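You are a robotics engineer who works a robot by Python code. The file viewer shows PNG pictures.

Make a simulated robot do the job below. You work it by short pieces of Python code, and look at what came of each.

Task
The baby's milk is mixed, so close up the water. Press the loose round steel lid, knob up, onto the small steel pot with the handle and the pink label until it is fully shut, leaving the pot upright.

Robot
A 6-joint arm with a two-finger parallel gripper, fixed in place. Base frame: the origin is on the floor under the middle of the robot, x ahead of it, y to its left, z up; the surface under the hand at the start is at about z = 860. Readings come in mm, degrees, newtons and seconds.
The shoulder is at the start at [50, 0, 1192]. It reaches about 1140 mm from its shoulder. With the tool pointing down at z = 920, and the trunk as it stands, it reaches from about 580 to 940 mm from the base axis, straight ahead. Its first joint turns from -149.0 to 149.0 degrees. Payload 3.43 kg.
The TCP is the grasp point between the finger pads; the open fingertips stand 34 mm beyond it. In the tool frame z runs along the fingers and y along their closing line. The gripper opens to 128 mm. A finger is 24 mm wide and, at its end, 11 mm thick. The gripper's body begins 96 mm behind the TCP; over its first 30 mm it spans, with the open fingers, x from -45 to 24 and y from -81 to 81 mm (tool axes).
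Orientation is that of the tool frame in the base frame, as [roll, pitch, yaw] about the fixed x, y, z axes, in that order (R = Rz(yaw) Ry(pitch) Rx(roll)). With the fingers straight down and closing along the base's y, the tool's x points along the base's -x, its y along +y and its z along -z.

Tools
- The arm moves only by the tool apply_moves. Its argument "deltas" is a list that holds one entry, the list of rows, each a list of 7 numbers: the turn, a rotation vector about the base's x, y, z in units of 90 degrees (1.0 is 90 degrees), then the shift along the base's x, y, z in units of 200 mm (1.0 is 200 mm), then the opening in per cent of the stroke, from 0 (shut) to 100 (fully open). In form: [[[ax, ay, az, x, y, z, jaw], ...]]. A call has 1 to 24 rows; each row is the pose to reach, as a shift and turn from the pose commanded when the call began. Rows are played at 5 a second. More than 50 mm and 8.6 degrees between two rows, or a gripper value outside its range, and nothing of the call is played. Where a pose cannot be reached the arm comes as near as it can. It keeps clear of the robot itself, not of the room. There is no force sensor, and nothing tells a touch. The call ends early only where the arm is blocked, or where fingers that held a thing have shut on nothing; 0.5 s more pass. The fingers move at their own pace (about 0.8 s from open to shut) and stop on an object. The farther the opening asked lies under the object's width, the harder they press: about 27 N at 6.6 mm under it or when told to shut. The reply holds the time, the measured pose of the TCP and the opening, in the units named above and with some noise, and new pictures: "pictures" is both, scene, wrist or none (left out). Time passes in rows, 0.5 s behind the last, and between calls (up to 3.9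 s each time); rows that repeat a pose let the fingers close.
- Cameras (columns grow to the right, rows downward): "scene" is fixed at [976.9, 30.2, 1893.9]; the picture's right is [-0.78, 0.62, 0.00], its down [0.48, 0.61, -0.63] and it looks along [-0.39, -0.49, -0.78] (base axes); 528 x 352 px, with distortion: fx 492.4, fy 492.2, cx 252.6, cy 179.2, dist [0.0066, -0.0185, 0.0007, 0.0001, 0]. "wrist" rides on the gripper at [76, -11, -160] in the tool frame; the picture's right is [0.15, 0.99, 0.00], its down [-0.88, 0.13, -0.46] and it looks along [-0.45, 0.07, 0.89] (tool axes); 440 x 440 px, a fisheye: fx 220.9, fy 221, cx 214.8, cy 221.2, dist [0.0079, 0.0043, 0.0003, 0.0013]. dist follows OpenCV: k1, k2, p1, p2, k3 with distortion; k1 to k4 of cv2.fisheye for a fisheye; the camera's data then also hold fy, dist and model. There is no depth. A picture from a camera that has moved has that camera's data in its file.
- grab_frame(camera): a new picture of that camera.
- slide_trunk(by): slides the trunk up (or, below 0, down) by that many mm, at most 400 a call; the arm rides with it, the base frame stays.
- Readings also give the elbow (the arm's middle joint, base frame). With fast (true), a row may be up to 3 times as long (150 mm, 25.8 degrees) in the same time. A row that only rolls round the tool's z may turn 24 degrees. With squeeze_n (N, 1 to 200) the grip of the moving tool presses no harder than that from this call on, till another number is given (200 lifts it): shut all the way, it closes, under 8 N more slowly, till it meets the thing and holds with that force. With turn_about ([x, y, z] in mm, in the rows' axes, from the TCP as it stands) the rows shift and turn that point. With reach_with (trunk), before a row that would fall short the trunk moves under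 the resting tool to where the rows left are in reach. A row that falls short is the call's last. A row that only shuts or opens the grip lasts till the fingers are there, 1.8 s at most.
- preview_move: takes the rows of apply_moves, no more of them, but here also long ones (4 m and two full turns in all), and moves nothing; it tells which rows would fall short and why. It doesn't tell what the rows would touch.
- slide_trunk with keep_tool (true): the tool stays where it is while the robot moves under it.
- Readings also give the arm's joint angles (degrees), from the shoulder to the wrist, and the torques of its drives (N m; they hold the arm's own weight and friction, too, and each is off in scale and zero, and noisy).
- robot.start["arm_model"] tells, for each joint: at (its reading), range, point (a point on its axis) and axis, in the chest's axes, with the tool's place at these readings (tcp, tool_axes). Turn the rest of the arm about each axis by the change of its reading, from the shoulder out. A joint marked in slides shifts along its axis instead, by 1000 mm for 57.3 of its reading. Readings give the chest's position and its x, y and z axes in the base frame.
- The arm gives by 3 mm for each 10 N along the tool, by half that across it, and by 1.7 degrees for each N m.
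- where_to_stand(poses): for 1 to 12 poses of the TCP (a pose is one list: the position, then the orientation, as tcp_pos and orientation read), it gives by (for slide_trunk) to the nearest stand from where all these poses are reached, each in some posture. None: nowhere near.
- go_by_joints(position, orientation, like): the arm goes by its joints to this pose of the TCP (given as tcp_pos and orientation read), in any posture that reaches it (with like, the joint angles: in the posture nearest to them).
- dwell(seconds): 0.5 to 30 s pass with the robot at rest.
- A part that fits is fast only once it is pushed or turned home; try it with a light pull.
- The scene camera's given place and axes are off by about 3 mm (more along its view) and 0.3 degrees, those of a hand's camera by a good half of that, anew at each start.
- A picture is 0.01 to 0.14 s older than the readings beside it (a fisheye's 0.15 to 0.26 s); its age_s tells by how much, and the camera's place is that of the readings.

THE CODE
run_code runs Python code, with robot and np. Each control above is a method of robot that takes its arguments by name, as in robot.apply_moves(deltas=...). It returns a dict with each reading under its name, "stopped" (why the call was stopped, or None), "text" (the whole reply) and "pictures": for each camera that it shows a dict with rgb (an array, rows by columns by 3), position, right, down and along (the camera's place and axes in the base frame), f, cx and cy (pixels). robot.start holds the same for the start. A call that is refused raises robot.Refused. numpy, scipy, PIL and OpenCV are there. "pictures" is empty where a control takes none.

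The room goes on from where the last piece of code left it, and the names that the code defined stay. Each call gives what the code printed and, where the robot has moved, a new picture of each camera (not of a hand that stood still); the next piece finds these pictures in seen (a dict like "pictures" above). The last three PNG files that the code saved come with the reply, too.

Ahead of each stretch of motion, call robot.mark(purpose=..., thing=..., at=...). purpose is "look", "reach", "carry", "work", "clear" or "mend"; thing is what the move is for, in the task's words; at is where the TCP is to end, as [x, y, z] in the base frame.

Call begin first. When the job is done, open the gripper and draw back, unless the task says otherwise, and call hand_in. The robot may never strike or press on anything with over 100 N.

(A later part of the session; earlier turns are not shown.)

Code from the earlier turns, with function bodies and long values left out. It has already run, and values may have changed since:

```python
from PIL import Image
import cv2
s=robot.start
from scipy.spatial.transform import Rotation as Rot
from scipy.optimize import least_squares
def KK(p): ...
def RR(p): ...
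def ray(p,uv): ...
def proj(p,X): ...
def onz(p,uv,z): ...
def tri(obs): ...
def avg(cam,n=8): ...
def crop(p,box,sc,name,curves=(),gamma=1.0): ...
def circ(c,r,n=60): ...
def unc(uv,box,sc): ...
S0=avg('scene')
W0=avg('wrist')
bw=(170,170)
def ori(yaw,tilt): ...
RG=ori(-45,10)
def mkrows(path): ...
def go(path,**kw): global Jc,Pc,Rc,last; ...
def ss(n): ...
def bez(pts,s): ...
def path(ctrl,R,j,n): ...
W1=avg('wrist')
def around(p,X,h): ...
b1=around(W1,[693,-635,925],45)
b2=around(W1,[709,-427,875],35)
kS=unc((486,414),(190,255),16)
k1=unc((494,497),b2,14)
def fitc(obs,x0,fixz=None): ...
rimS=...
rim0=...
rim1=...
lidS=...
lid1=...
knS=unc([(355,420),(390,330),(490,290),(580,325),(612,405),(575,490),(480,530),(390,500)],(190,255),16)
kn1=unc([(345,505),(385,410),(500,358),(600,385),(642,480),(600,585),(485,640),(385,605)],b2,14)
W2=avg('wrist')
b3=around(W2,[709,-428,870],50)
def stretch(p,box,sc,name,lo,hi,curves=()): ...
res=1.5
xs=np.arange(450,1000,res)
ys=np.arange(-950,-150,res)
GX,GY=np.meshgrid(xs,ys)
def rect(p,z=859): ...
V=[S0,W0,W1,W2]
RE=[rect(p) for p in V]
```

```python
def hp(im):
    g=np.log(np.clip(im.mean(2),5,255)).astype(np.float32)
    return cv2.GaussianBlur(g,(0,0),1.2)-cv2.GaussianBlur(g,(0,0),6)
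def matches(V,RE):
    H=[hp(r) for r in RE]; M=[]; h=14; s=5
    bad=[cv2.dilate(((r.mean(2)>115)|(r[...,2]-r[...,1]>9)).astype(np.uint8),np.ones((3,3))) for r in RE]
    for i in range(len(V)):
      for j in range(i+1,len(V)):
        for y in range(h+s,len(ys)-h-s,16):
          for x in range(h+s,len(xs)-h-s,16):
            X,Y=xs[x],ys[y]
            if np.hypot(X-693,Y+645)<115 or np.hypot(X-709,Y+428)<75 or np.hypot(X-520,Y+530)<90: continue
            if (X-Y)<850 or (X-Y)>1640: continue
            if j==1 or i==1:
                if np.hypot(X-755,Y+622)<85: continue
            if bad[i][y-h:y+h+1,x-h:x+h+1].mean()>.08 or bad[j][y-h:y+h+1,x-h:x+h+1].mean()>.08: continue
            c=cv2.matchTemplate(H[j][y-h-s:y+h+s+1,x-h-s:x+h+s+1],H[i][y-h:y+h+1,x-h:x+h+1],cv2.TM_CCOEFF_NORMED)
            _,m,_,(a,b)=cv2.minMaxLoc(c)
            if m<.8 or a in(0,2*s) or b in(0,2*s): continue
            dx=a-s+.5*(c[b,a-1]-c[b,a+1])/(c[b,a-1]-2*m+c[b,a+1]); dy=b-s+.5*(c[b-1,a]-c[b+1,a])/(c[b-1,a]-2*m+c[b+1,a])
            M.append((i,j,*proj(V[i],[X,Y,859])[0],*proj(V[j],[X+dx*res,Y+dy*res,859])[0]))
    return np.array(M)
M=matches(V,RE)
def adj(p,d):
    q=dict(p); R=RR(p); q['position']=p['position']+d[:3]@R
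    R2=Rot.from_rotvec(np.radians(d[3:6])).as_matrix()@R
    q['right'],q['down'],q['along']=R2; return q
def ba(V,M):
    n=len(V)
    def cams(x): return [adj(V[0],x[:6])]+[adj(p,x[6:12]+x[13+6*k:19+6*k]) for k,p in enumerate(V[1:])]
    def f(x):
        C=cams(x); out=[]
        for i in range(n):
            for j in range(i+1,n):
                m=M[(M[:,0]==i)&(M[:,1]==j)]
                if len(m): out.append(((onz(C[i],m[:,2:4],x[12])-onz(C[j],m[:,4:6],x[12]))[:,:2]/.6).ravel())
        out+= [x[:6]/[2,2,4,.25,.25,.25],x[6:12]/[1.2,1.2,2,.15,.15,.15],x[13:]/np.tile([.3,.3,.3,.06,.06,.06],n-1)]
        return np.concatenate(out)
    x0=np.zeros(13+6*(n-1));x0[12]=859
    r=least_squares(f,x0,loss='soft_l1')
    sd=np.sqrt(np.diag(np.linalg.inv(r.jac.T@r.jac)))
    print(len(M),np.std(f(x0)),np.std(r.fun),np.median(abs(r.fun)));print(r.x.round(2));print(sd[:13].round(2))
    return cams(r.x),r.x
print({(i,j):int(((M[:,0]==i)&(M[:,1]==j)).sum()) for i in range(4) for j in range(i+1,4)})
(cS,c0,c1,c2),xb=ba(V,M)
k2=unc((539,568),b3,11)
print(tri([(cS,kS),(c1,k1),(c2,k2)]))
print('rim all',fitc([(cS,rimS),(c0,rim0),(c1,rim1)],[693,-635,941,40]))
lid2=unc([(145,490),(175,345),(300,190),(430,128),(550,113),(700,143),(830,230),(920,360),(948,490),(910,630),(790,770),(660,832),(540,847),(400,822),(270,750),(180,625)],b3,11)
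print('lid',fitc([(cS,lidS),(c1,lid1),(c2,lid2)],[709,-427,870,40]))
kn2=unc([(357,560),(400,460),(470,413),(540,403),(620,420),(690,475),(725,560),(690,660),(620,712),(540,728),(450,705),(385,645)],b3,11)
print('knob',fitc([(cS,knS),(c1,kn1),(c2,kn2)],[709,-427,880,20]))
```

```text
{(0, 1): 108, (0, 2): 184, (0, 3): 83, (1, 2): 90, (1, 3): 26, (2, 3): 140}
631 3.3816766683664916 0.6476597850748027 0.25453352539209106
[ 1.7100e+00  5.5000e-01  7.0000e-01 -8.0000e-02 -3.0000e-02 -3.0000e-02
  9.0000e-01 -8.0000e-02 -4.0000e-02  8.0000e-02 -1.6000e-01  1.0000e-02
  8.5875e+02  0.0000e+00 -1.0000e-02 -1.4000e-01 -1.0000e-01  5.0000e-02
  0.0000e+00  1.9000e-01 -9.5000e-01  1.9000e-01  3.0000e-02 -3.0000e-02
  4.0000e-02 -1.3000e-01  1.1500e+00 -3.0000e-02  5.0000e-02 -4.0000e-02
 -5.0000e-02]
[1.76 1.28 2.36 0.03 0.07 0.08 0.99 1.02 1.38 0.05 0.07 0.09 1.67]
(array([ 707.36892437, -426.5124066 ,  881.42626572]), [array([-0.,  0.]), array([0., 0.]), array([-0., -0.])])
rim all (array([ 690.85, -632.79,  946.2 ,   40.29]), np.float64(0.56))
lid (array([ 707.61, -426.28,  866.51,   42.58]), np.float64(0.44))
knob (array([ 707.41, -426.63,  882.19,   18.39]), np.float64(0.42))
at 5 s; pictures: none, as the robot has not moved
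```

```python
LC=np.array([707.4,-426.5])
def fitrz(obs,c=LC,x0=(870,30)):
    f=lambda x:np.concatenate([np.linalg.norm(onz(p,uv,x[0])[:,:2]-c,axis=1)-x[1] for p,uv in obs])
    r=least_squares(f,x0); return r.x.round(2),r.fun.round(1)
print('near',fitrz([(c2,lid2[:9])])); print('far',fitrz([(c2,np.r_[lid2[8:],lid2[:1]])]))
print('dark',fitrz([(c2,unc([(183,440),(225,325),(345,215),(450,175),(540,165),(650,180),(745,225),(850,320),(897,410),(910,500)],b3,11))]))
print('cone top',fitrz([(c2,unc([(342,510),(362,455),(410,405),(470,375),(540,374),(700,432),(738,500),(740,545)],b3,11))]))
print('disc',fitrz([(c2,kn2)]))
W2b=avg('wrist',24)
crop(W2b,(191,152,241,202),22,'a.png',gamma=1.3)
S2b=avg('scene',16)
crop(S2b,(190,245,250,315),16,'b.png',gamma=.8)
crop(W0,(268,240,308,280),24,'c.png',gamma=1.)
```

```text
near (array([865.47,  42.39]), array([-0.2, -0.5, -0.2,  0.1,  0.2,  0.2, -0.2,  0. ,  0.6]))
far (array([867.41,  42.15]), array([ 0.6, -0.1, -0.1,  0.1,  0.1,  0. ,  0.2, -0.5, -0.3]))
dark (array([869.53,  38.34]), array([-0.3,  0.1,  0. ,  0. ,  0. ,  0.1, -0.2, -0. ,  0.2,  0.1]))
cone top (array([878.8 ,  20.57]), array([-0.2,  0.2,  0.2,  0.2, -0.7,  0.4,  0.3, -0.3]))
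disc (array([881.98,  18.17]), array([-0. , -0.1,  0. , -0.1, -0. ,  0. ,  0.4,  0.2,  0.1,  0. , -0.1,
       -0.4]))
at 5 s; pictures: a.png, b.png, c.png
```

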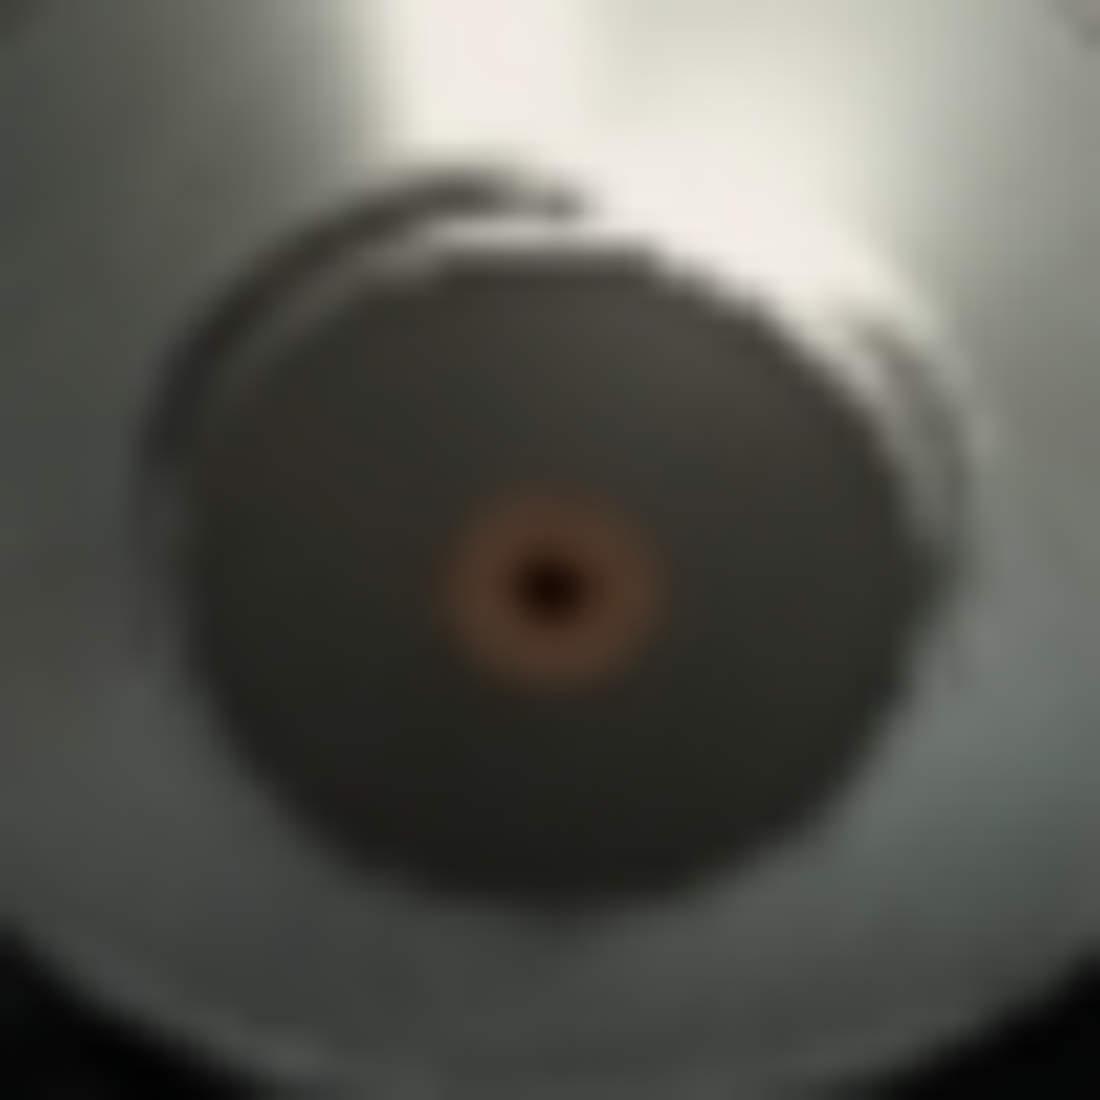

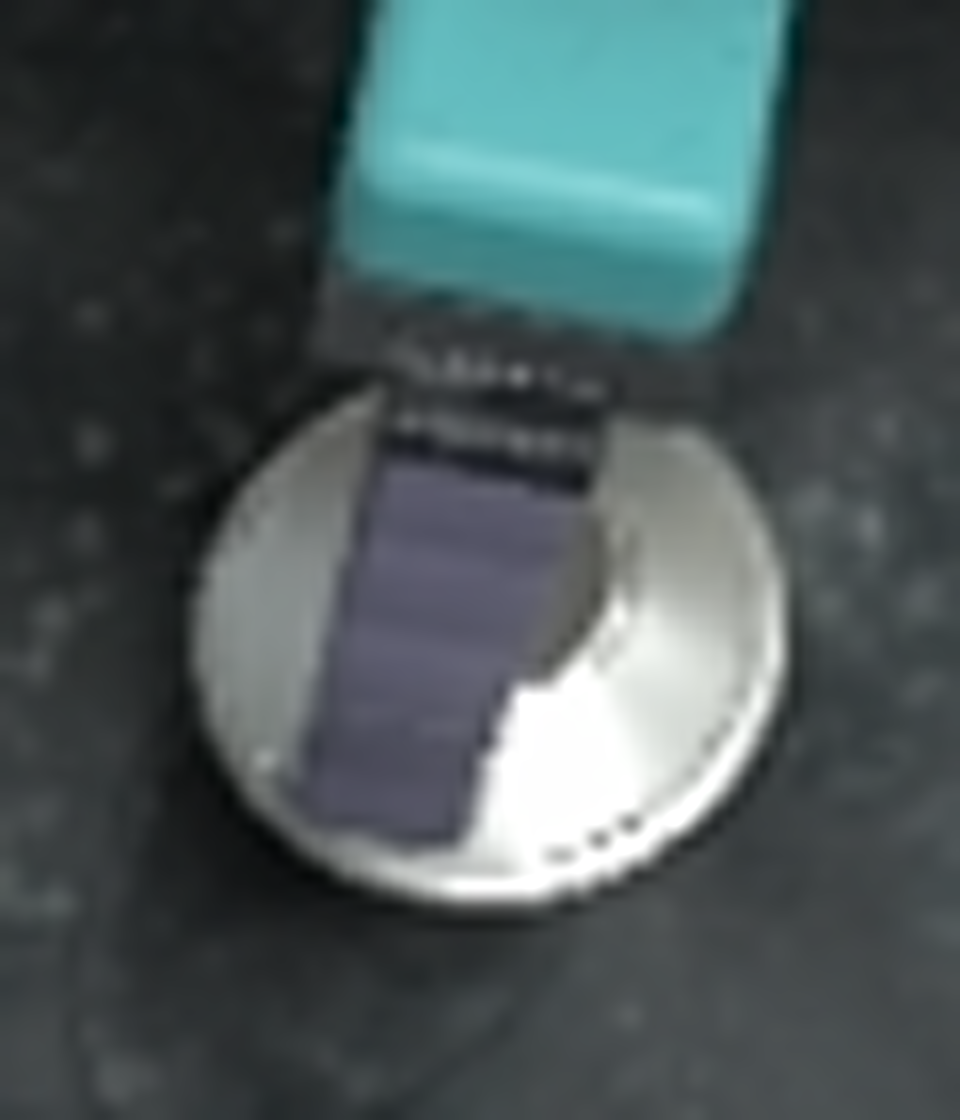

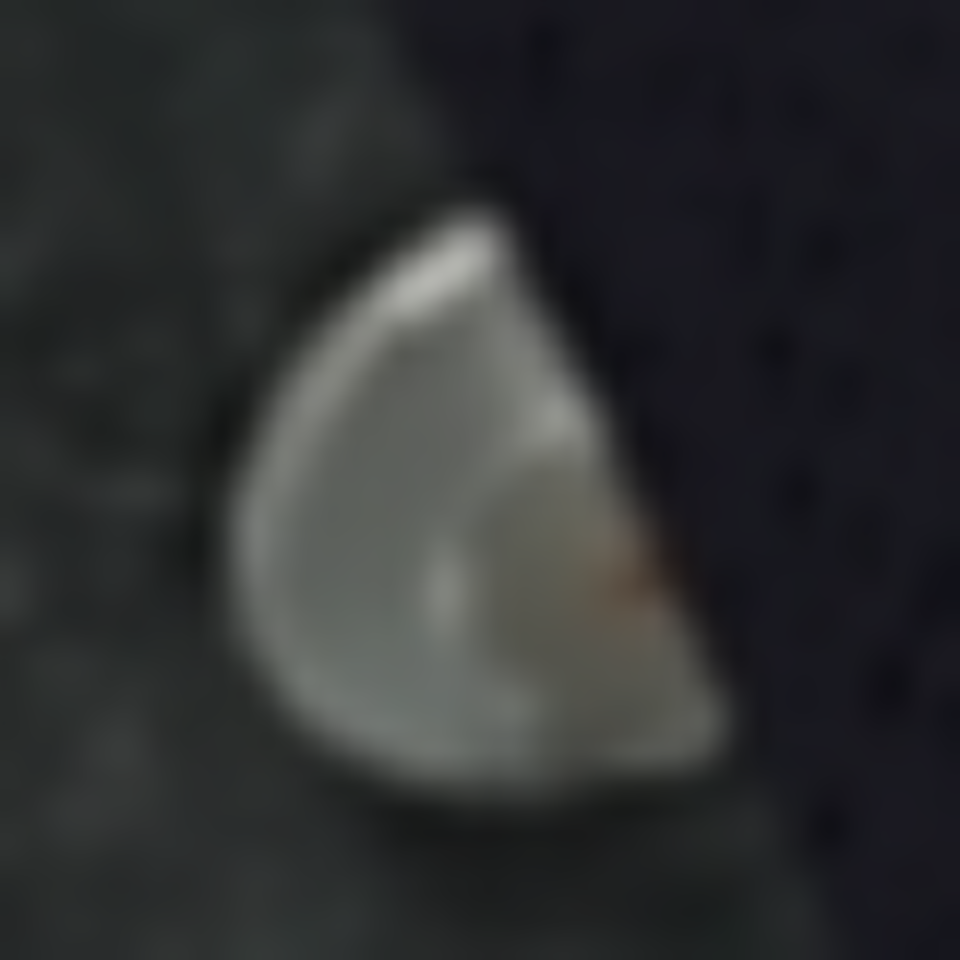

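```python
g=robot.grab_frame(camera='wrist'); print(g['text']); print(g.keys())
# nominal mount from start data
Rt=Rot.from_euler('xyz',last['orientation'],degrees=True).as_matrix()
pw=last['pictures']['wrist']
print((pw['position']-last['tcp_pos'])@Rt, (RR(pw)@Rt).round(4))
Rt0=Rot.from_euler('xyz',s['orientation'],degrees=True).as_matrix(); pw0=s['pictures']['wrist']
print((pw0['position']-s['tcp_pos'])@Rt0, (RR(pw0)@Rt0).round(4))
mt=((pw['position']-last['tcp_pos'])@Rt+(pw0['position']-s['tcp_pos'])@Rt0)/2; mR=(RR(pw)@Rt+RR(pw0)@Rt0)/2
def toolpose(p):
    R=RR(p).T@mR; return p['position']-R@mt,R
for p in (W0,W1,W2,W2b): 
    t,R=toolpose(p); print(t.round(2),Rot.from_matrix(R).as_euler('xyz',degrees=True).round(2))
def fingers(p,w):
    t,R=toolpose(p); pts=[]
    for sg in(-1,1):
        for yy in (w/2,w/2+11):
            pts+=[[x,sg*yy,34] for x in np.linspace(-12,12,9)]
            pts+=[[x,sg*yy,z] for x in(-12,12) for z in np.linspace(14,34,5)]
    return np.array(pts)@R.T+t
crop(c2,(125,170,305,240),8,'a.png',[(fingers(W2,102.4),(255,255,0))],gamma=.6)
q=dict(cS);q['rgb']=S2b['rgb']
i1=crop(q,(190,245,250,315),12,None,[(fingers(W2,102.4),(255,255,0))],gamma=.7)
i2=crop(cS,(202,60,262,130),12,None,[(fingers(W0,128),(255,255,0))],gamma=.6)
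Image.fromarray(np.hstack([i1,i2])).save('b.png')
print('handle',tri([(cS,unc((625,185),(145,175),16)),(c0,unc((320,375),(185,220),16)),(c1,unc((105,455),b1,12))]))
print('handle root',tri([(c0,unc((415,500),(185,220),16)),(c1,unc((240,470),b1,12))]))
```

```text
taken
dict_keys(['stopped', 'text', 'taken', 'pictures'])
Traceback (most recent call last):
  File "code11", line 5, in <module>
    pw=last['pictures']['wrist']
       ~~~~~~~~~~~~~~~~^^^^^^^^^
KeyError: 'wrist'
at 5 s; pictures: none, as the robot has not moved
```

```python
Rt0=Rot.from_euler('xyz',s['orientation'],degrees=True).as_matrix(); pw0=s['pictures']['wrist']
mt=(pw0['position']-s['tcp_pos'])@Rt0; mR=RR(pw0)@Rt0; print(mt,mR)
def toolpose(p):
    R=RR(p).T@mR; return p['position']-R@mt,R
for p in (W0,W1,W2,W2b): 
    t,R=toolpose(p); print(t.round(2),Rot.from_matrix(R).as_euler('xyz',degrees=True).round(2))
def fingers(p,w):
    t,R=toolpose(p); pts=[]
    for sg in(-1,1):
        for yy in (w/2,w/2+11):
            pts+=[[x,sg*yy,34] for x in np.linspace(-12,12,9)]
            pts+=[[x,sg*yy,z] for x in(-12,12) for z in np.linspace(14,34,5)]
    return np.array(pts)@R.T+t
crop(c2,(125,170,305,240),8,'a.png',[(fingers(W2,102.4),(255,255,0))],gamma=.6)
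q=dict(cS);q['rgb']=S2b['rgb']
i1=crop(q,(190,245,250,315),12,None,[(fingers(W2,102.4),(255,255,0))],gamma=.7)
i2=crop(cS,(202,60,262,130),12,None,[(fingers(W0,128),(255,255,0))],gamma=.6)
Image.fromarray(np.hstack([i1,i2])).save('b.png')
print('handle',tri([(cS,unc((625,185),(145,175),16)),(c0,unc((320,375),(185,220),16)),(c1,unc((105,455),b1,12))]))
print('handle root',tri([(c0,unc((415,500),(185,220),16)),(c1,unc((240,470),b1,12))]))
```

```text
[  75.2         -12.32369533 -158.32175003] [[ 0.14660168  0.98919412  0.00171608]
 [-0.88058746  0.13129575 -0.45533191]
 [-0.45063697  0.06524126  0.89032011]]
[ 474.7 -669.3 1152.9] [179.9   0.  180. ]
[ 621.78 -531.43 1085.69] [-179.83    9.82  134.92]
[ 703.5  -422.39  957.21] [179.88  10.19 135.  ]
[ 703.5  -422.39  957.21] [179.88  10.19 135.  ]
handle (array([ 640.80228619, -665.71799655,  936.73546789]), [array([ 0.1, -0.1]), array([-0.2,  0.2]), array([ 0.1, -0.3])])
handle root (array([ 653.77438172, -650.89311531,  940.367824  ]), [array([ 0.2, -0.4]), array([0.1, 0.6])])
at 5 s; pictures: a.png, b.png
```

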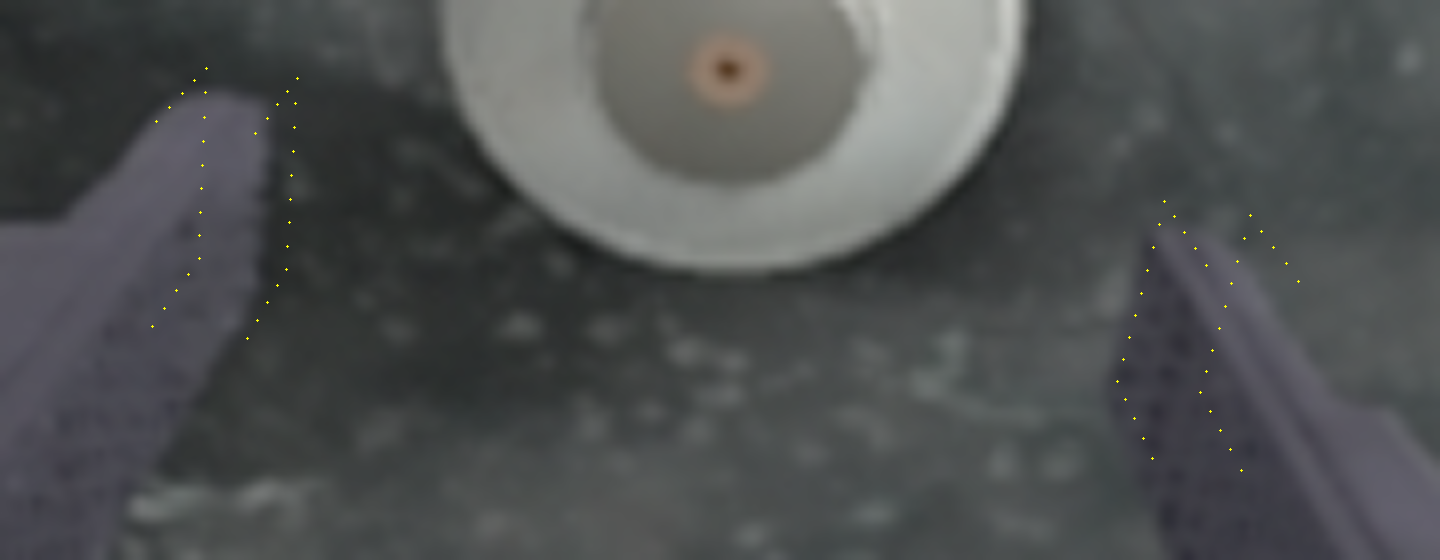

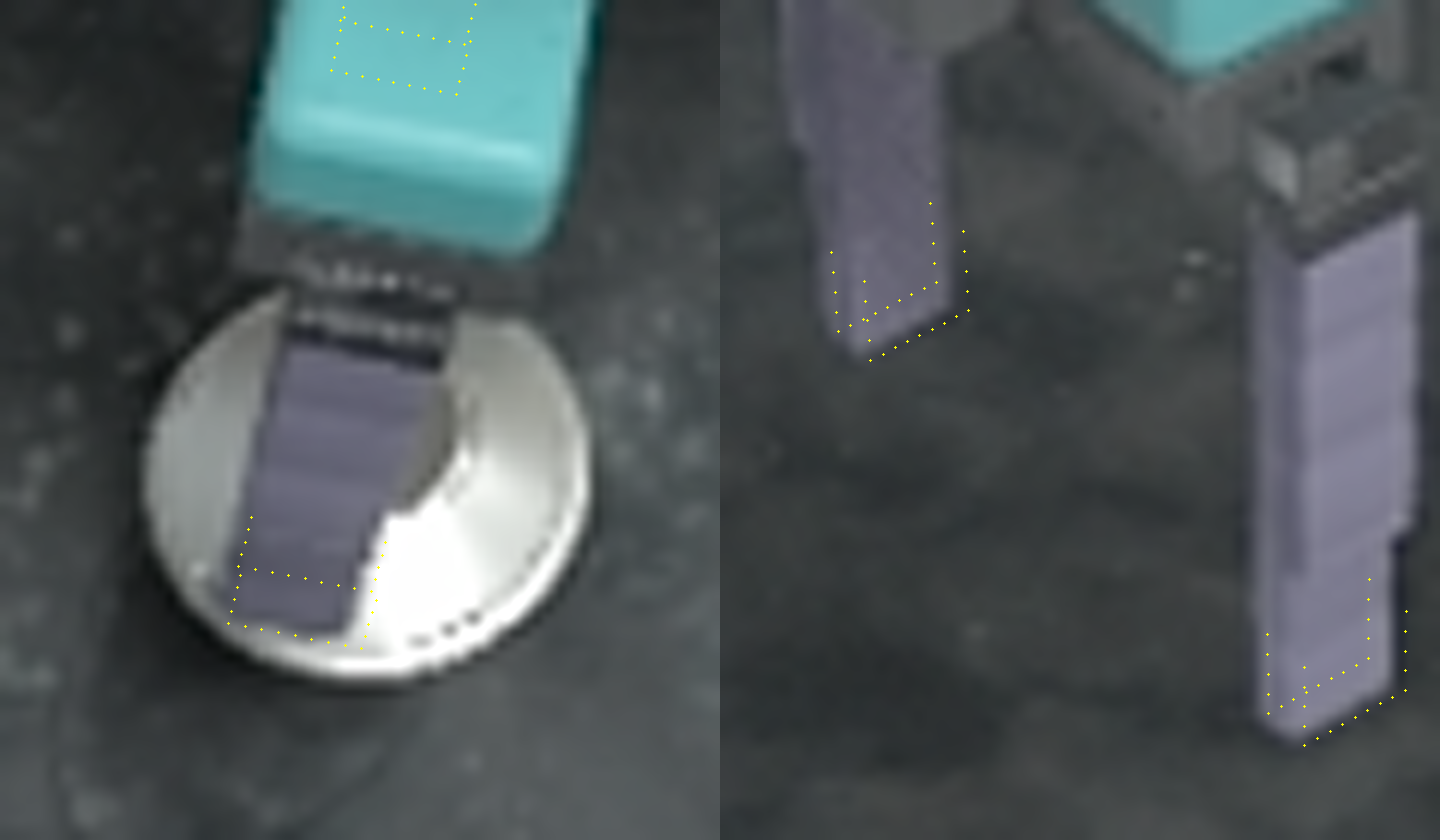

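```python
mt=np.array([76.,-11,-160])
mR=RR(dict(right=[.1466,.9892,0],down=[-.8806,.1305,-.4556],along=[-.4506,.0668,.8902]))
for p in (W0,W1,W2): 
    t,R=toolpose(p); print(t.round(2),Rot.from_matrix(R).as_euler('xyz',degrees=True).round(2))
am=s['arm_model']
def fk(q,chest=(-.3,-.6,1191.7),ax=np.array([[1.0,0.0002,0.0001],[-0.0002,1,0],[-0.0001,0,1]])):
    P=np.array(am['tcp'],float); R=np.array(am['tool_axes'],float).T
    for i in range(6,-1,-1):
        d=q[i]-am['at'][i]; a=np.array(am['axis'][i],float)
        if not a.any(): continue
        if am['slides'][i]: P=P+a*d*1000/57.3
        else:
            Q=Rot.from_rotvec(a*np.radians(d)).as_matrix(); o=np.array(am['point'][i]); P=Q@(P-o)+o; R=Q@R
    return (P@ax+chest).round(1),Rot.from_matrix(ax.T@R).as_euler('xyz',degrees=True).round(2)
print(fk(am['at']));print(fk([42.8,100.3,0,13.2,-.6,-90.5,2.1]));print(fk(last['joint angles']))
print({k:v for k,v in last.items() if k!='text'})
crop(c2,(125,170,305,240),8,'a.png',[(fingers(W2,102.4),(255,255,0))],gamma=.6)
i1=crop(q,(190,245,250,315),12,None,[(fingers(W2,102.4),(255,255,0))],gamma=.7)
i2=crop(cS,(202,60,262,130),12,None,[(fingers(W0,128),(255,255,0))],gamma=.6)
Image.fromarray(np.hstack([i1,i2])).save('b.png')
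```

```text
[ 475.5 -670.9 1151.2] [-180.   -0. -180.]
[ 621.41 -533.33 1084.16] [-179.73    9.82  134.92]
[ 703.14 -424.29  955.68] [179.98  10.19 135.  ]
(array([ 475.6, -670.7, 1151.6]), array([-1.8000e+02, -1.0000e-02, -1.7998e+02]))
(array([ 620.6, -532.5, 1083.7]), array([-179.76,    9.81,  135.07]))
(array([ 703.5, -424.7,  956.2]), array([179.93,  10.23, 134.98]))
{'stopped': None, 'time': 4.9, 'tcp_pos': [703.8, -423.9, 957.3], 'orientation': [179.9, 10.2, 135.0], 'gripper_width': 102.6, 'joint angles': [32.3, 90.5, 0.0, 12.4, -2.2, -80.5, 12.9], 'joint torques': [0.33, 19.29, -1.07, -0.24, 0.07, 0.35, -0.14], 'elbow': [587.2, -342.1, 1197.8], "joints allow a turn about the tool's z of": [160.0, -180.0], 'trunk travel left (down, up)': [-667.0, 43.0], 'chest position': [-0.2, -0.6, 1191.7], 'chest axes': [[1.0, 0.0002, 0.0001], [-0.0002, 1.0, 0.0], [-0.0001, 0.0, 1.0]], 'pictures': {}}
at 5 s; pictures: a.png, b.png
```

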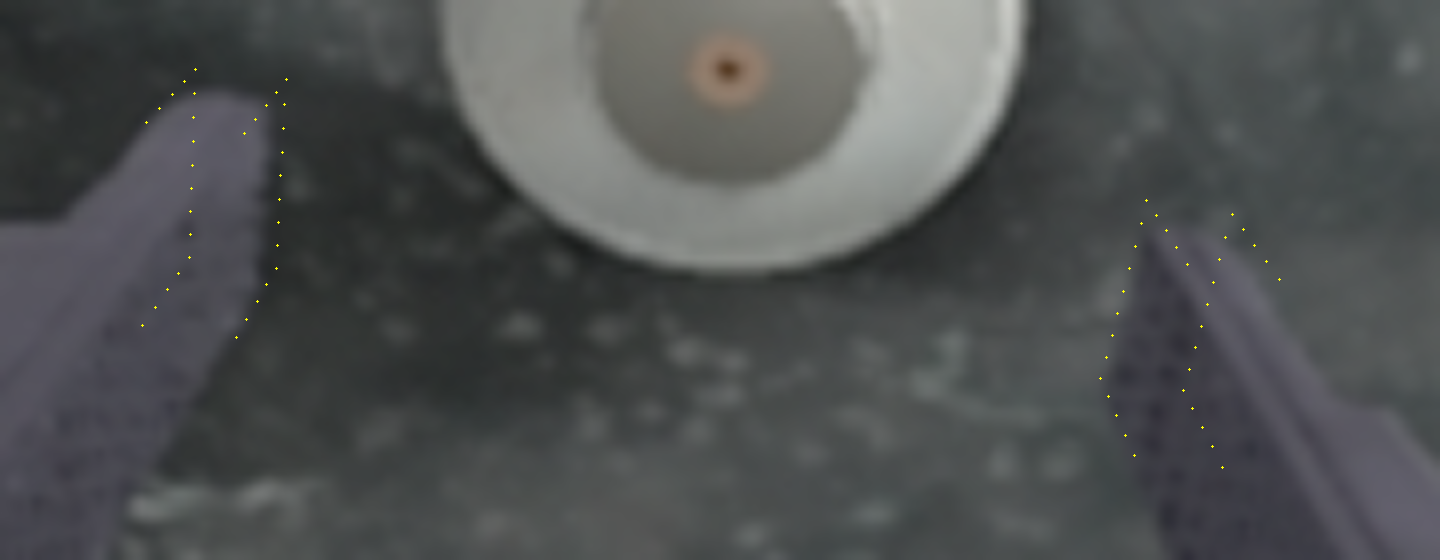

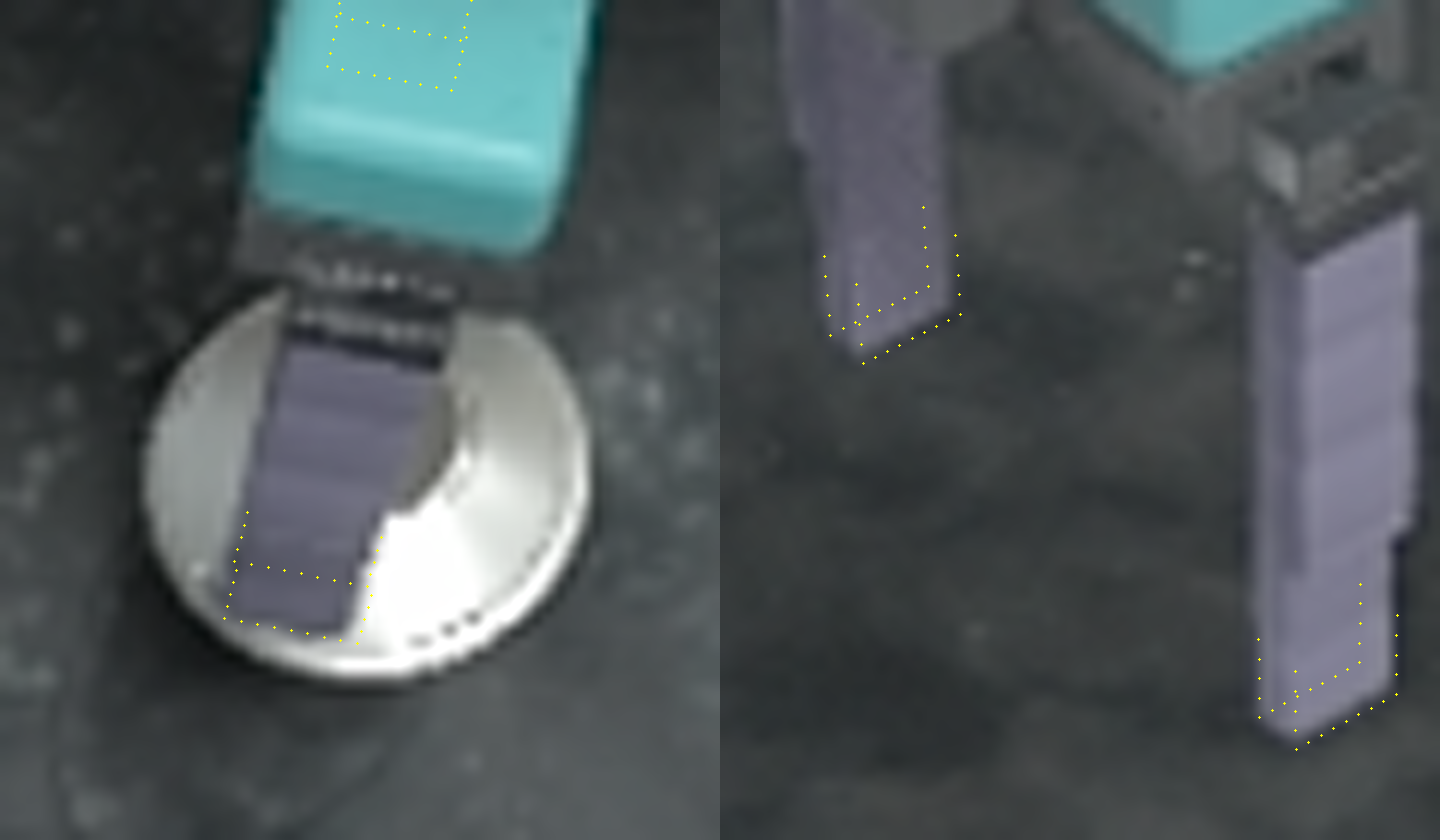

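```python
PG=np.array([703.9,-423.0,895.0])
robot.mark(purpose='reach',thing='round steel lid',at=PG.tolist())
r=go(path([PG],RG,77,6)); print(fk(r['joint angles']))
W3=avg('wrist');S3=avg('scene'); r3=r
print(toolpose(W3)[0])
c3=adj(W3,xb[6:12])
b4=(140,145,290,265)
crop(c3,b4,8,'a.png',[(circ([*LC,866.5],42.5),(255,0,0)),(circ([*LC,882],18.3,30),(255,0,0)),(fingers(W3,98.6),(255,255,0))],gamma=.7)
crop(S3,(185,245,255,320),14,'b.png',gamma=.7)
```

```text
cmd [ 703.9 -423.   895. ]
time: 6.4
tcp_pos: [704.4, -422.4, 895.6]
orientation: [180.0, 10.2, 135.0]
gripper_width: 100.0
joint angles: [32.2, 85.8, 0.0, 12.5, -2.3, -75.8, 13.1]
joint torques: [-1.76, 19.33, -0.75, -3.29, 0.11, 0.31, -0.03]
elbow: [590.2, -340.9, 1146.7]
joints allow a turn about the tool's z of: [160.0, -180.0]
trunk travel left (down, up): [-667.0, 43.0]
chest position: [-0.3, -0.7, 1191.8]
chest axes: [[1.0, 0.0002, 0.0001], [-0.0002, 1.0, 0.0001], [-0.0001, -0.0001, 1.0]]
(array([ 703.9, -423.7,  895.8]), array([179.99,  10.25, 135.08]))
[ 703.47034337 -425.11724338  896.19877036]
at 6 s; pictures: scene, wrist, a.png, b.png
```

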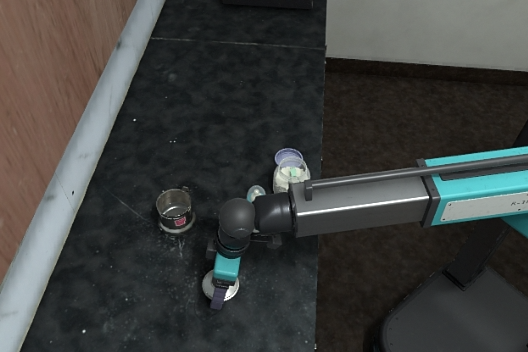

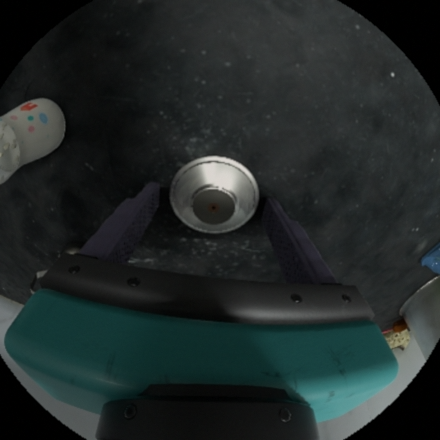

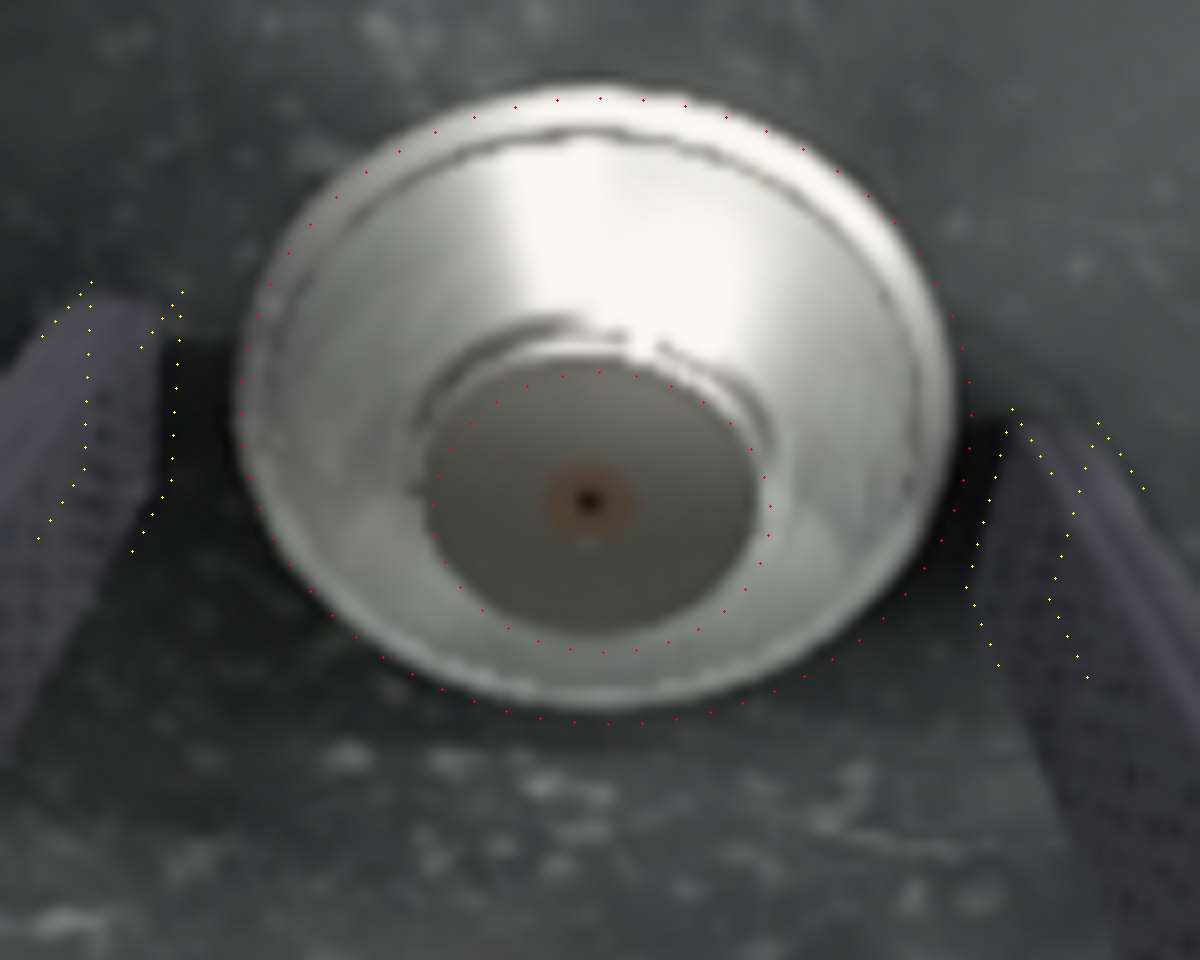

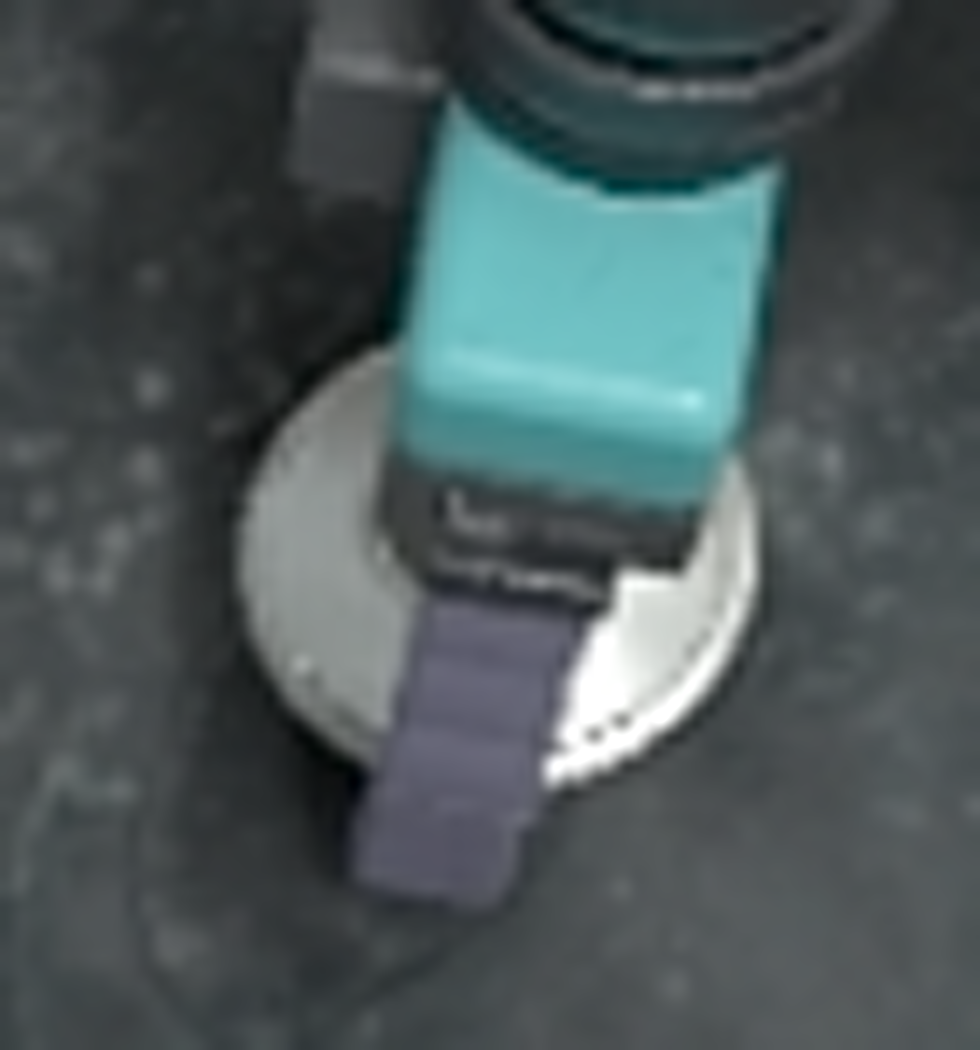

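```python
def fuse(p,rd):
    t1,R1=toolpose(p); t2,e2=fk(rd['joint angles']); t3=np.array(rd['tcp_pos'])
    t=.25*t1+.5*t2+.25*t3
    R=Rot.concatenate([Rot.from_matrix(R1),Rot.from_euler('xyz',e2,degrees=True),Rot.from_euler('xyz',rd['orientation'],degrees=True)]).mean(weights=[1,2,1]).as_matrix()
    q=dict(p); q['position']=t+R@mt; q['right'],q['down'],q['along']=mR@R.T; q['t']=t;q['R']=R; return q
rd1={'joint angles':[42.8,100.3,0,13.2,-.6,-90.5,2.1],'tcp_pos':[621.0,-530.9,1084.7],'orientation':[-179.7,9.8,135.2]}
rd2={'tcp_pos':[703.8,-423.9,957.3],'orientation':[179.9,10.2,135.0],'joint angles':[32.3,90.5,0.0,12.4,-2.2,-80.5,12.9]}
rd0=dict(s);rd0['joint angles']=am['at']
V=[S0,fuse(W0,rd0),fuse(W1,rd1),fuse(W2,rd2),fuse(W3,r3)]; RE=[rect(p) for p in V]
print([v['t'].round(1) for v in V[1:]])
np.set_printoptions(suppress=True)
M=matches(V,RE)
(cS,c0,c1,c2,c3),xb=ba(V,M)
k3=unc((589,501),b4,8)
K,e=tri([(cS,kS),(c1,k1),(c2,k2),(c3,k3)]);print(K,e)
print('rim all',fitc([(cS,rimS),(c0,rim0),(c1,rim1)],[693,-635,941,40]))
lid3=unc([(235,410),(265,265),(370,150),(480,100),(590,84),(720,108),(850,180),(930,290),(958,410),(925,535),(820,648),(710,695),(590,708),(470,688),(350,627),(265,520)],b4,8)
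print('lid',fitc([(cS,lidS),(c1,lid1),(c2,lid2),(c3,lid3)],[709,-427,870,40]))
print('near',fitrz([(c3,lid3[:9])],K[:2])); print('far',fitrz([(c3,np.r_[lid3[8:],lid3[:1]])],K[:2]))
```

```text
[array([ 475.4, -670.4, 1151.8]), array([ 620.9, -532.3, 1084.1]), array([ 703.5, -424.4,  956.3]), array([ 703.9, -423.7,  895.8])]
879 3.6227763019571713 0.724735224759313 0.2436779376655333
[  2.62   1.01  -0.89  -0.08  -0.03  -0.07   1.2   -0.41  -0.28   0.07
  -0.11  -0.05 858.32  -0.05  -0.13  -0.03  -0.13   0.04   0.03   0.1
  -0.4    0.3    0.03   0.05  -0.03   0.1    0.04   0.12   0.06  -0.04
   0.02  -0.09   2.24  -2.65  -0.01  -0.13  -0.03]
[1.66 1.18 2.27 0.03 0.07 0.08 1.01 1.07 1.42 0.05 0.07 0.09 1.62]
[ 707.1612518  -425.73078969  881.1368947 ] [array([-0., -0.]), array([0., 0.]), array([-0.,  0.]), array([-0.1, -0.1])]
rim all (array([ 690.52, -632.32,  945.95,   40.35]), np.float64(0.57))
lid (array([ 707.37, -425.54,  866.26,   42.67]), np.float64(0.39))
near (array([866.13,  42.65]), array([-0.3, -0.1, -0. , -0. ,  0.2, -0.1,  0.1, -0.1,  0.4]))
far (array([866.41,  42.76]), array([ 0.2,  0.4,  0.5,  0.1, -0.3, -0.2,  0.1, -0.4, -0.4]))
at 6 s; pictures: none, as the robot has not moved
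```

```python
def dot(p,u0,h=3):
    g=np.array(p['rgb'],float)[...,0]; g=cv2.GaussianBlur(g,(0,0),.6); x,y=np.round(u0).astype(int)
    sub=g[y-h:y+h+1,x-h:x+h+1]; b,a=np.unravel_index(sub.argmin(),sub.shape); x+=a-h;y+=b-h
    return np.array([x+.5*(g[y,x-1]-g[y,x+1])/(g[y,x-1]-2*g[y,x]+g[y,x+1]),y+.5*(g[y-1,x]-g[y+1,x])/(g[y-1,x]-2*g[y,x]+g[y+1,x])])
print(k3,dot(W3,k3),dot(seen['wrist'],k3) if 'wrist' in seen else None, dot(W2,k2),dot(W2b,k2))
for i in range(4):
    g=robot.grab_frame(camera='wrist'); p=g['pictures']['wrist']; print(p['position'],p['age_s'],dot(p,k3),g['taken'])
```

```text
[213.1875 207.1875] [213.18483337 207.22520109] [213.11524958 207.19744676] [215.5148807  178.25034425] [215.4986284  178.19987681]
[ 622.9 -360.  1040.3] 0.241 [213.17039328 207.26799329] 
[ 622.9 -360.  1040.3] 0.241 [213.14486507 207.16465422] 
[ 622.9 -360.  1040.3] 0.241 [213.15967921 207.22566415] 
[ 622.9 -360.  1040.3] 0.241 [213.17090003 207.22204538]
at 6 s; pictures: none, as the robot has not moved
```

```python
r4=robot.dwell(seconds=0.5); print(r4['text']); print(fk(r4['joint angles']))
W4=avg('wrist'); S4=avg('scene'); k4=dot(W4,k3); print(k4,toolpose(W4)[0])
def ba(V,M,lag):
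    n=len(V); N=13+6*(n-1)
    def cams(x):
        C=[adj(V[0],x[:6])]+[adj(p,x[6:12]+x[13+6*k:19+6*k]) for k,p in enumerate(V[1:])]
        for m,(k,d) in enumerate(lag.items()): C[k]['position']=C[k]['position']+x[N+m]*np.array(d)/np.linalg.norm(d)
        return C
    def f(x):
        C=cams(x); out=[]
        for i in range(n):
            for j in range(i+1,n):
                m=M[(M[:,0]==i)&(M[:,1]==j)]
                if len(m): out.append(((onz(C[i],m[:,2:4],x[12])-onz(C[j],m[:,4:6],x[12]))[:,:2]/.6).ravel())
        out+= [x[:6]/[2,2,4,.25,.25,.25],x[6:12]/[1.2,1.2,2,.15,.15,.15],x[13:N]/np.tile([.4,.4,.4,.08,.08,.08],n-1),x[N:]/4]
        return np.concatenate(out)
    x0=np.zeros(N+len(lag));x0[12]=859
    r=least_squares(f,x0,loss='soft_l1')
    print(len(M),np.std(r.fun),np.median(abs(r.fun)));print(r.x[:13].round(2));print(r.x[13:N].reshape(-1,6).round(2),r.x[N:].round(2))
    return cams(r.x),r.x
V=V[:4]+[fuse(W4,r4)]; RE=[rect(p) for p in V]; M=matches(V,RE)
lag={2:[-70,-70,60],3:[-8,-10,105]}
(cS,c0,c1,c2,c4),xb=ba(V,M,lag)
K,e=tri([(cS,kS),(c1,k1),(c2,k2),(c4,k4)]);print(K,e)
print('rim all',fitc([(cS,rimS),(c0,rim0),(c1,rim1)],[693,-635,941,40]))
print('lid',fitc([(cS,lidS),(c1,lid1),(c2,lid2)],[709,-427,870,40]))
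print('tip',V[-1]['t']+V[-1]['R']@[0,0,34])
crop(c4,b4,8,'a.png',[(circ([*K[:2],K[2]-15],42.5),(255,0,0)),(fingers(V[-1],98.6),(255,255,0))],gamma=.7)
```

```text
time: 6.9
tcp_pos: [704.4, -422.4, 895.6]
orientation: [180.0, 10.2, 135.0]
gripper_width: 100.3
joint angles: [32.2, 85.7, 0.0, 12.5, -2.3, -75.8, 13.1]
joint torques: [-0.62, 19.26, -0.42, -4.1, 0.28, 0.13, -0.12]
elbow: [588.6, -340.2, 1142.6]
trunk travel left (down, up): [-667.0, 43.0]
chest position: [-0.3, -0.6, 1191.7]
chest axes: [[1.0, 0.0002, 0.0002], [-0.0002, 1.0, 0.0], [-0.0002, 0.0, 1.0]]
(array([ 703.5, -423.4,  894.4]), array([-179.99,   10.15,  135.08]))
[213.3705044  215.14193663] [ 703.38957093 -424.98808857  896.14155989]
898 0.6824371769006052 0.2334870628190326
[  0.23  -0.32   6.18  -0.07  -0.02  -0.05   0.1    1.66   1.44   0.11
  -0.1   -0.01 861.55]
[[ 0.13  0.07  0.03 -0.12  0.03  0.02]
 [ 0.17  0.05 -0.33  0.01  0.03 -0.05]
 [-0.07  0.2   0.14  0.01 -0.06 -0.01]
 [-0.23 -0.22  0.15  0.15 -0.03  0.03]] [-0.7   1.42]
[ 708.10092437 -427.98007824  886.1137396 ] [array([-0.1, -0.4]), array([0.4, 0.5]), array([0. , 0.9]), array([-0.1, -2.7])]
rim all (array([ 691.47, -632.99,  948.46,   40.04]), np.float64(0.57))
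lid (array([ 708.15, -427.77,  869.28,   42.31]), np.float64(0.44))
tip [ 707.94106394 -427.79246066  861.66947438]
at 7 s; pictures: scene, wrist, a.png
```

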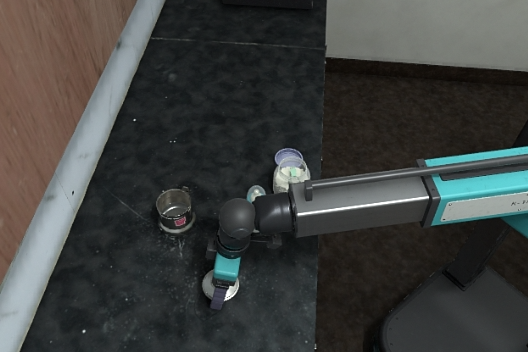

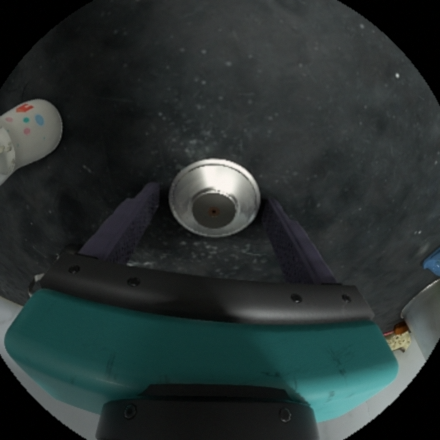

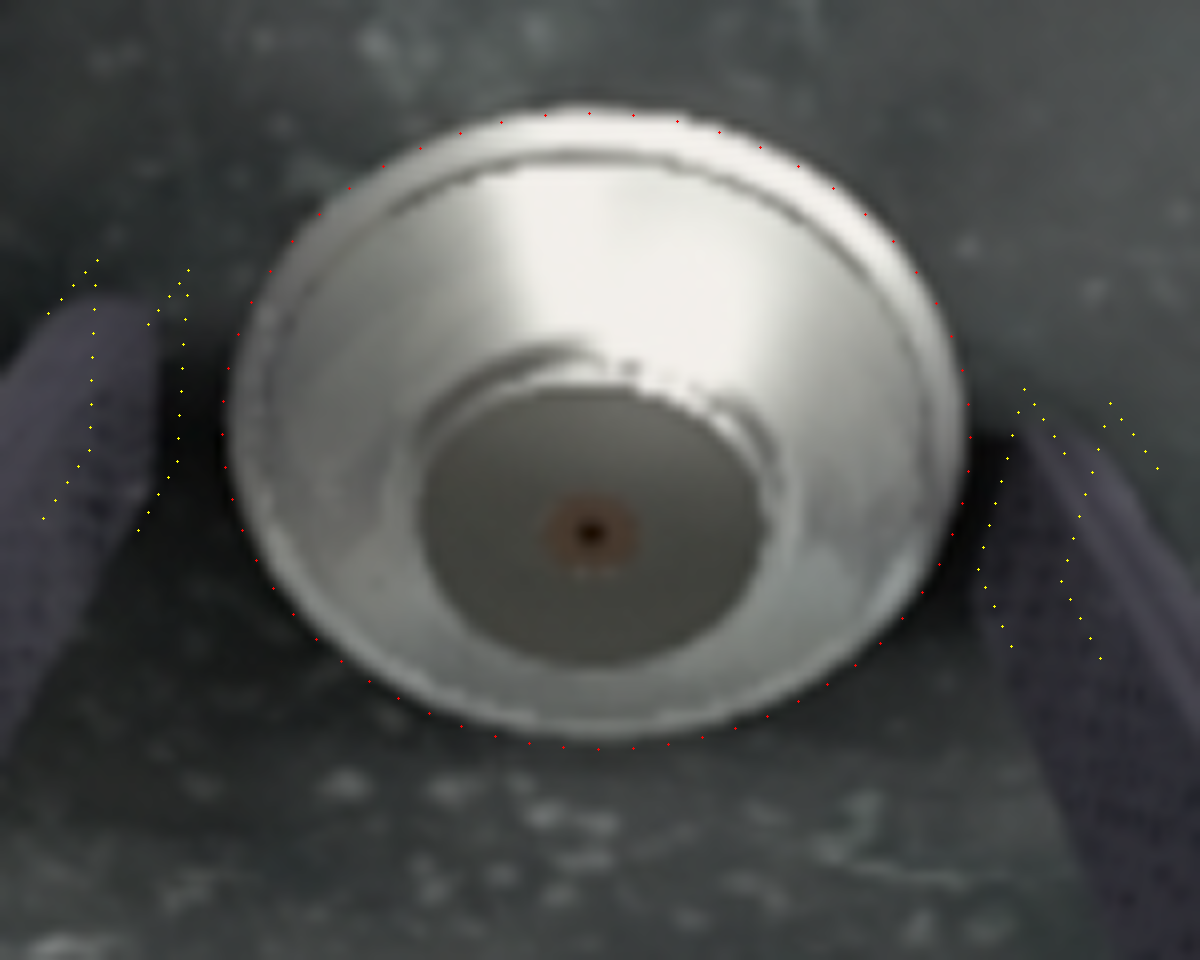

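```python
k4=dot(W4,(213.4,211.1),2); print(k4)
robot.mark(purpose='reach',thing='round steel lid',at=PG.tolist())
r5=go([(PG,RG,55)]*2)
W5=avg('wrist'); k5=dot(W5,k4,3); print(k5)
crop(W5,b4,8,'a.png',gamma=.7)
```

```text
[213.39988329 211.18996926]
cmd [ 703.9 -423.   895. ]
time: 7.8
tcp_pos: [704.2, -422.3, 895.6]
orientation: [180.0, 10.2, 135.0]
gripper_width: 81.6
joint angles: [32.2, 85.8, 0.0, 12.5, -2.3, -75.8, 13.1]
joint torques: [-0.04, 20.22, -0.49, -2.82, -0.01, 0.33, -0.04]
elbow: [590.3, -341.2, 1144.7]
joints allow a turn about the tool's z of: [160.0, -180.0]
trunk travel left (down, up): [-667.0, 43.0]
chest position: [-0.2, -0.6, 1191.7]
chest axes: [[1.0, 0.0002, 0.0001], [-0.0002, 1.0, 0.0], [-0.0001, 0.0, 1.0]]
[211.15274397 210.83310254]
at 8 s; pictures: scene, wrist, a.png
```

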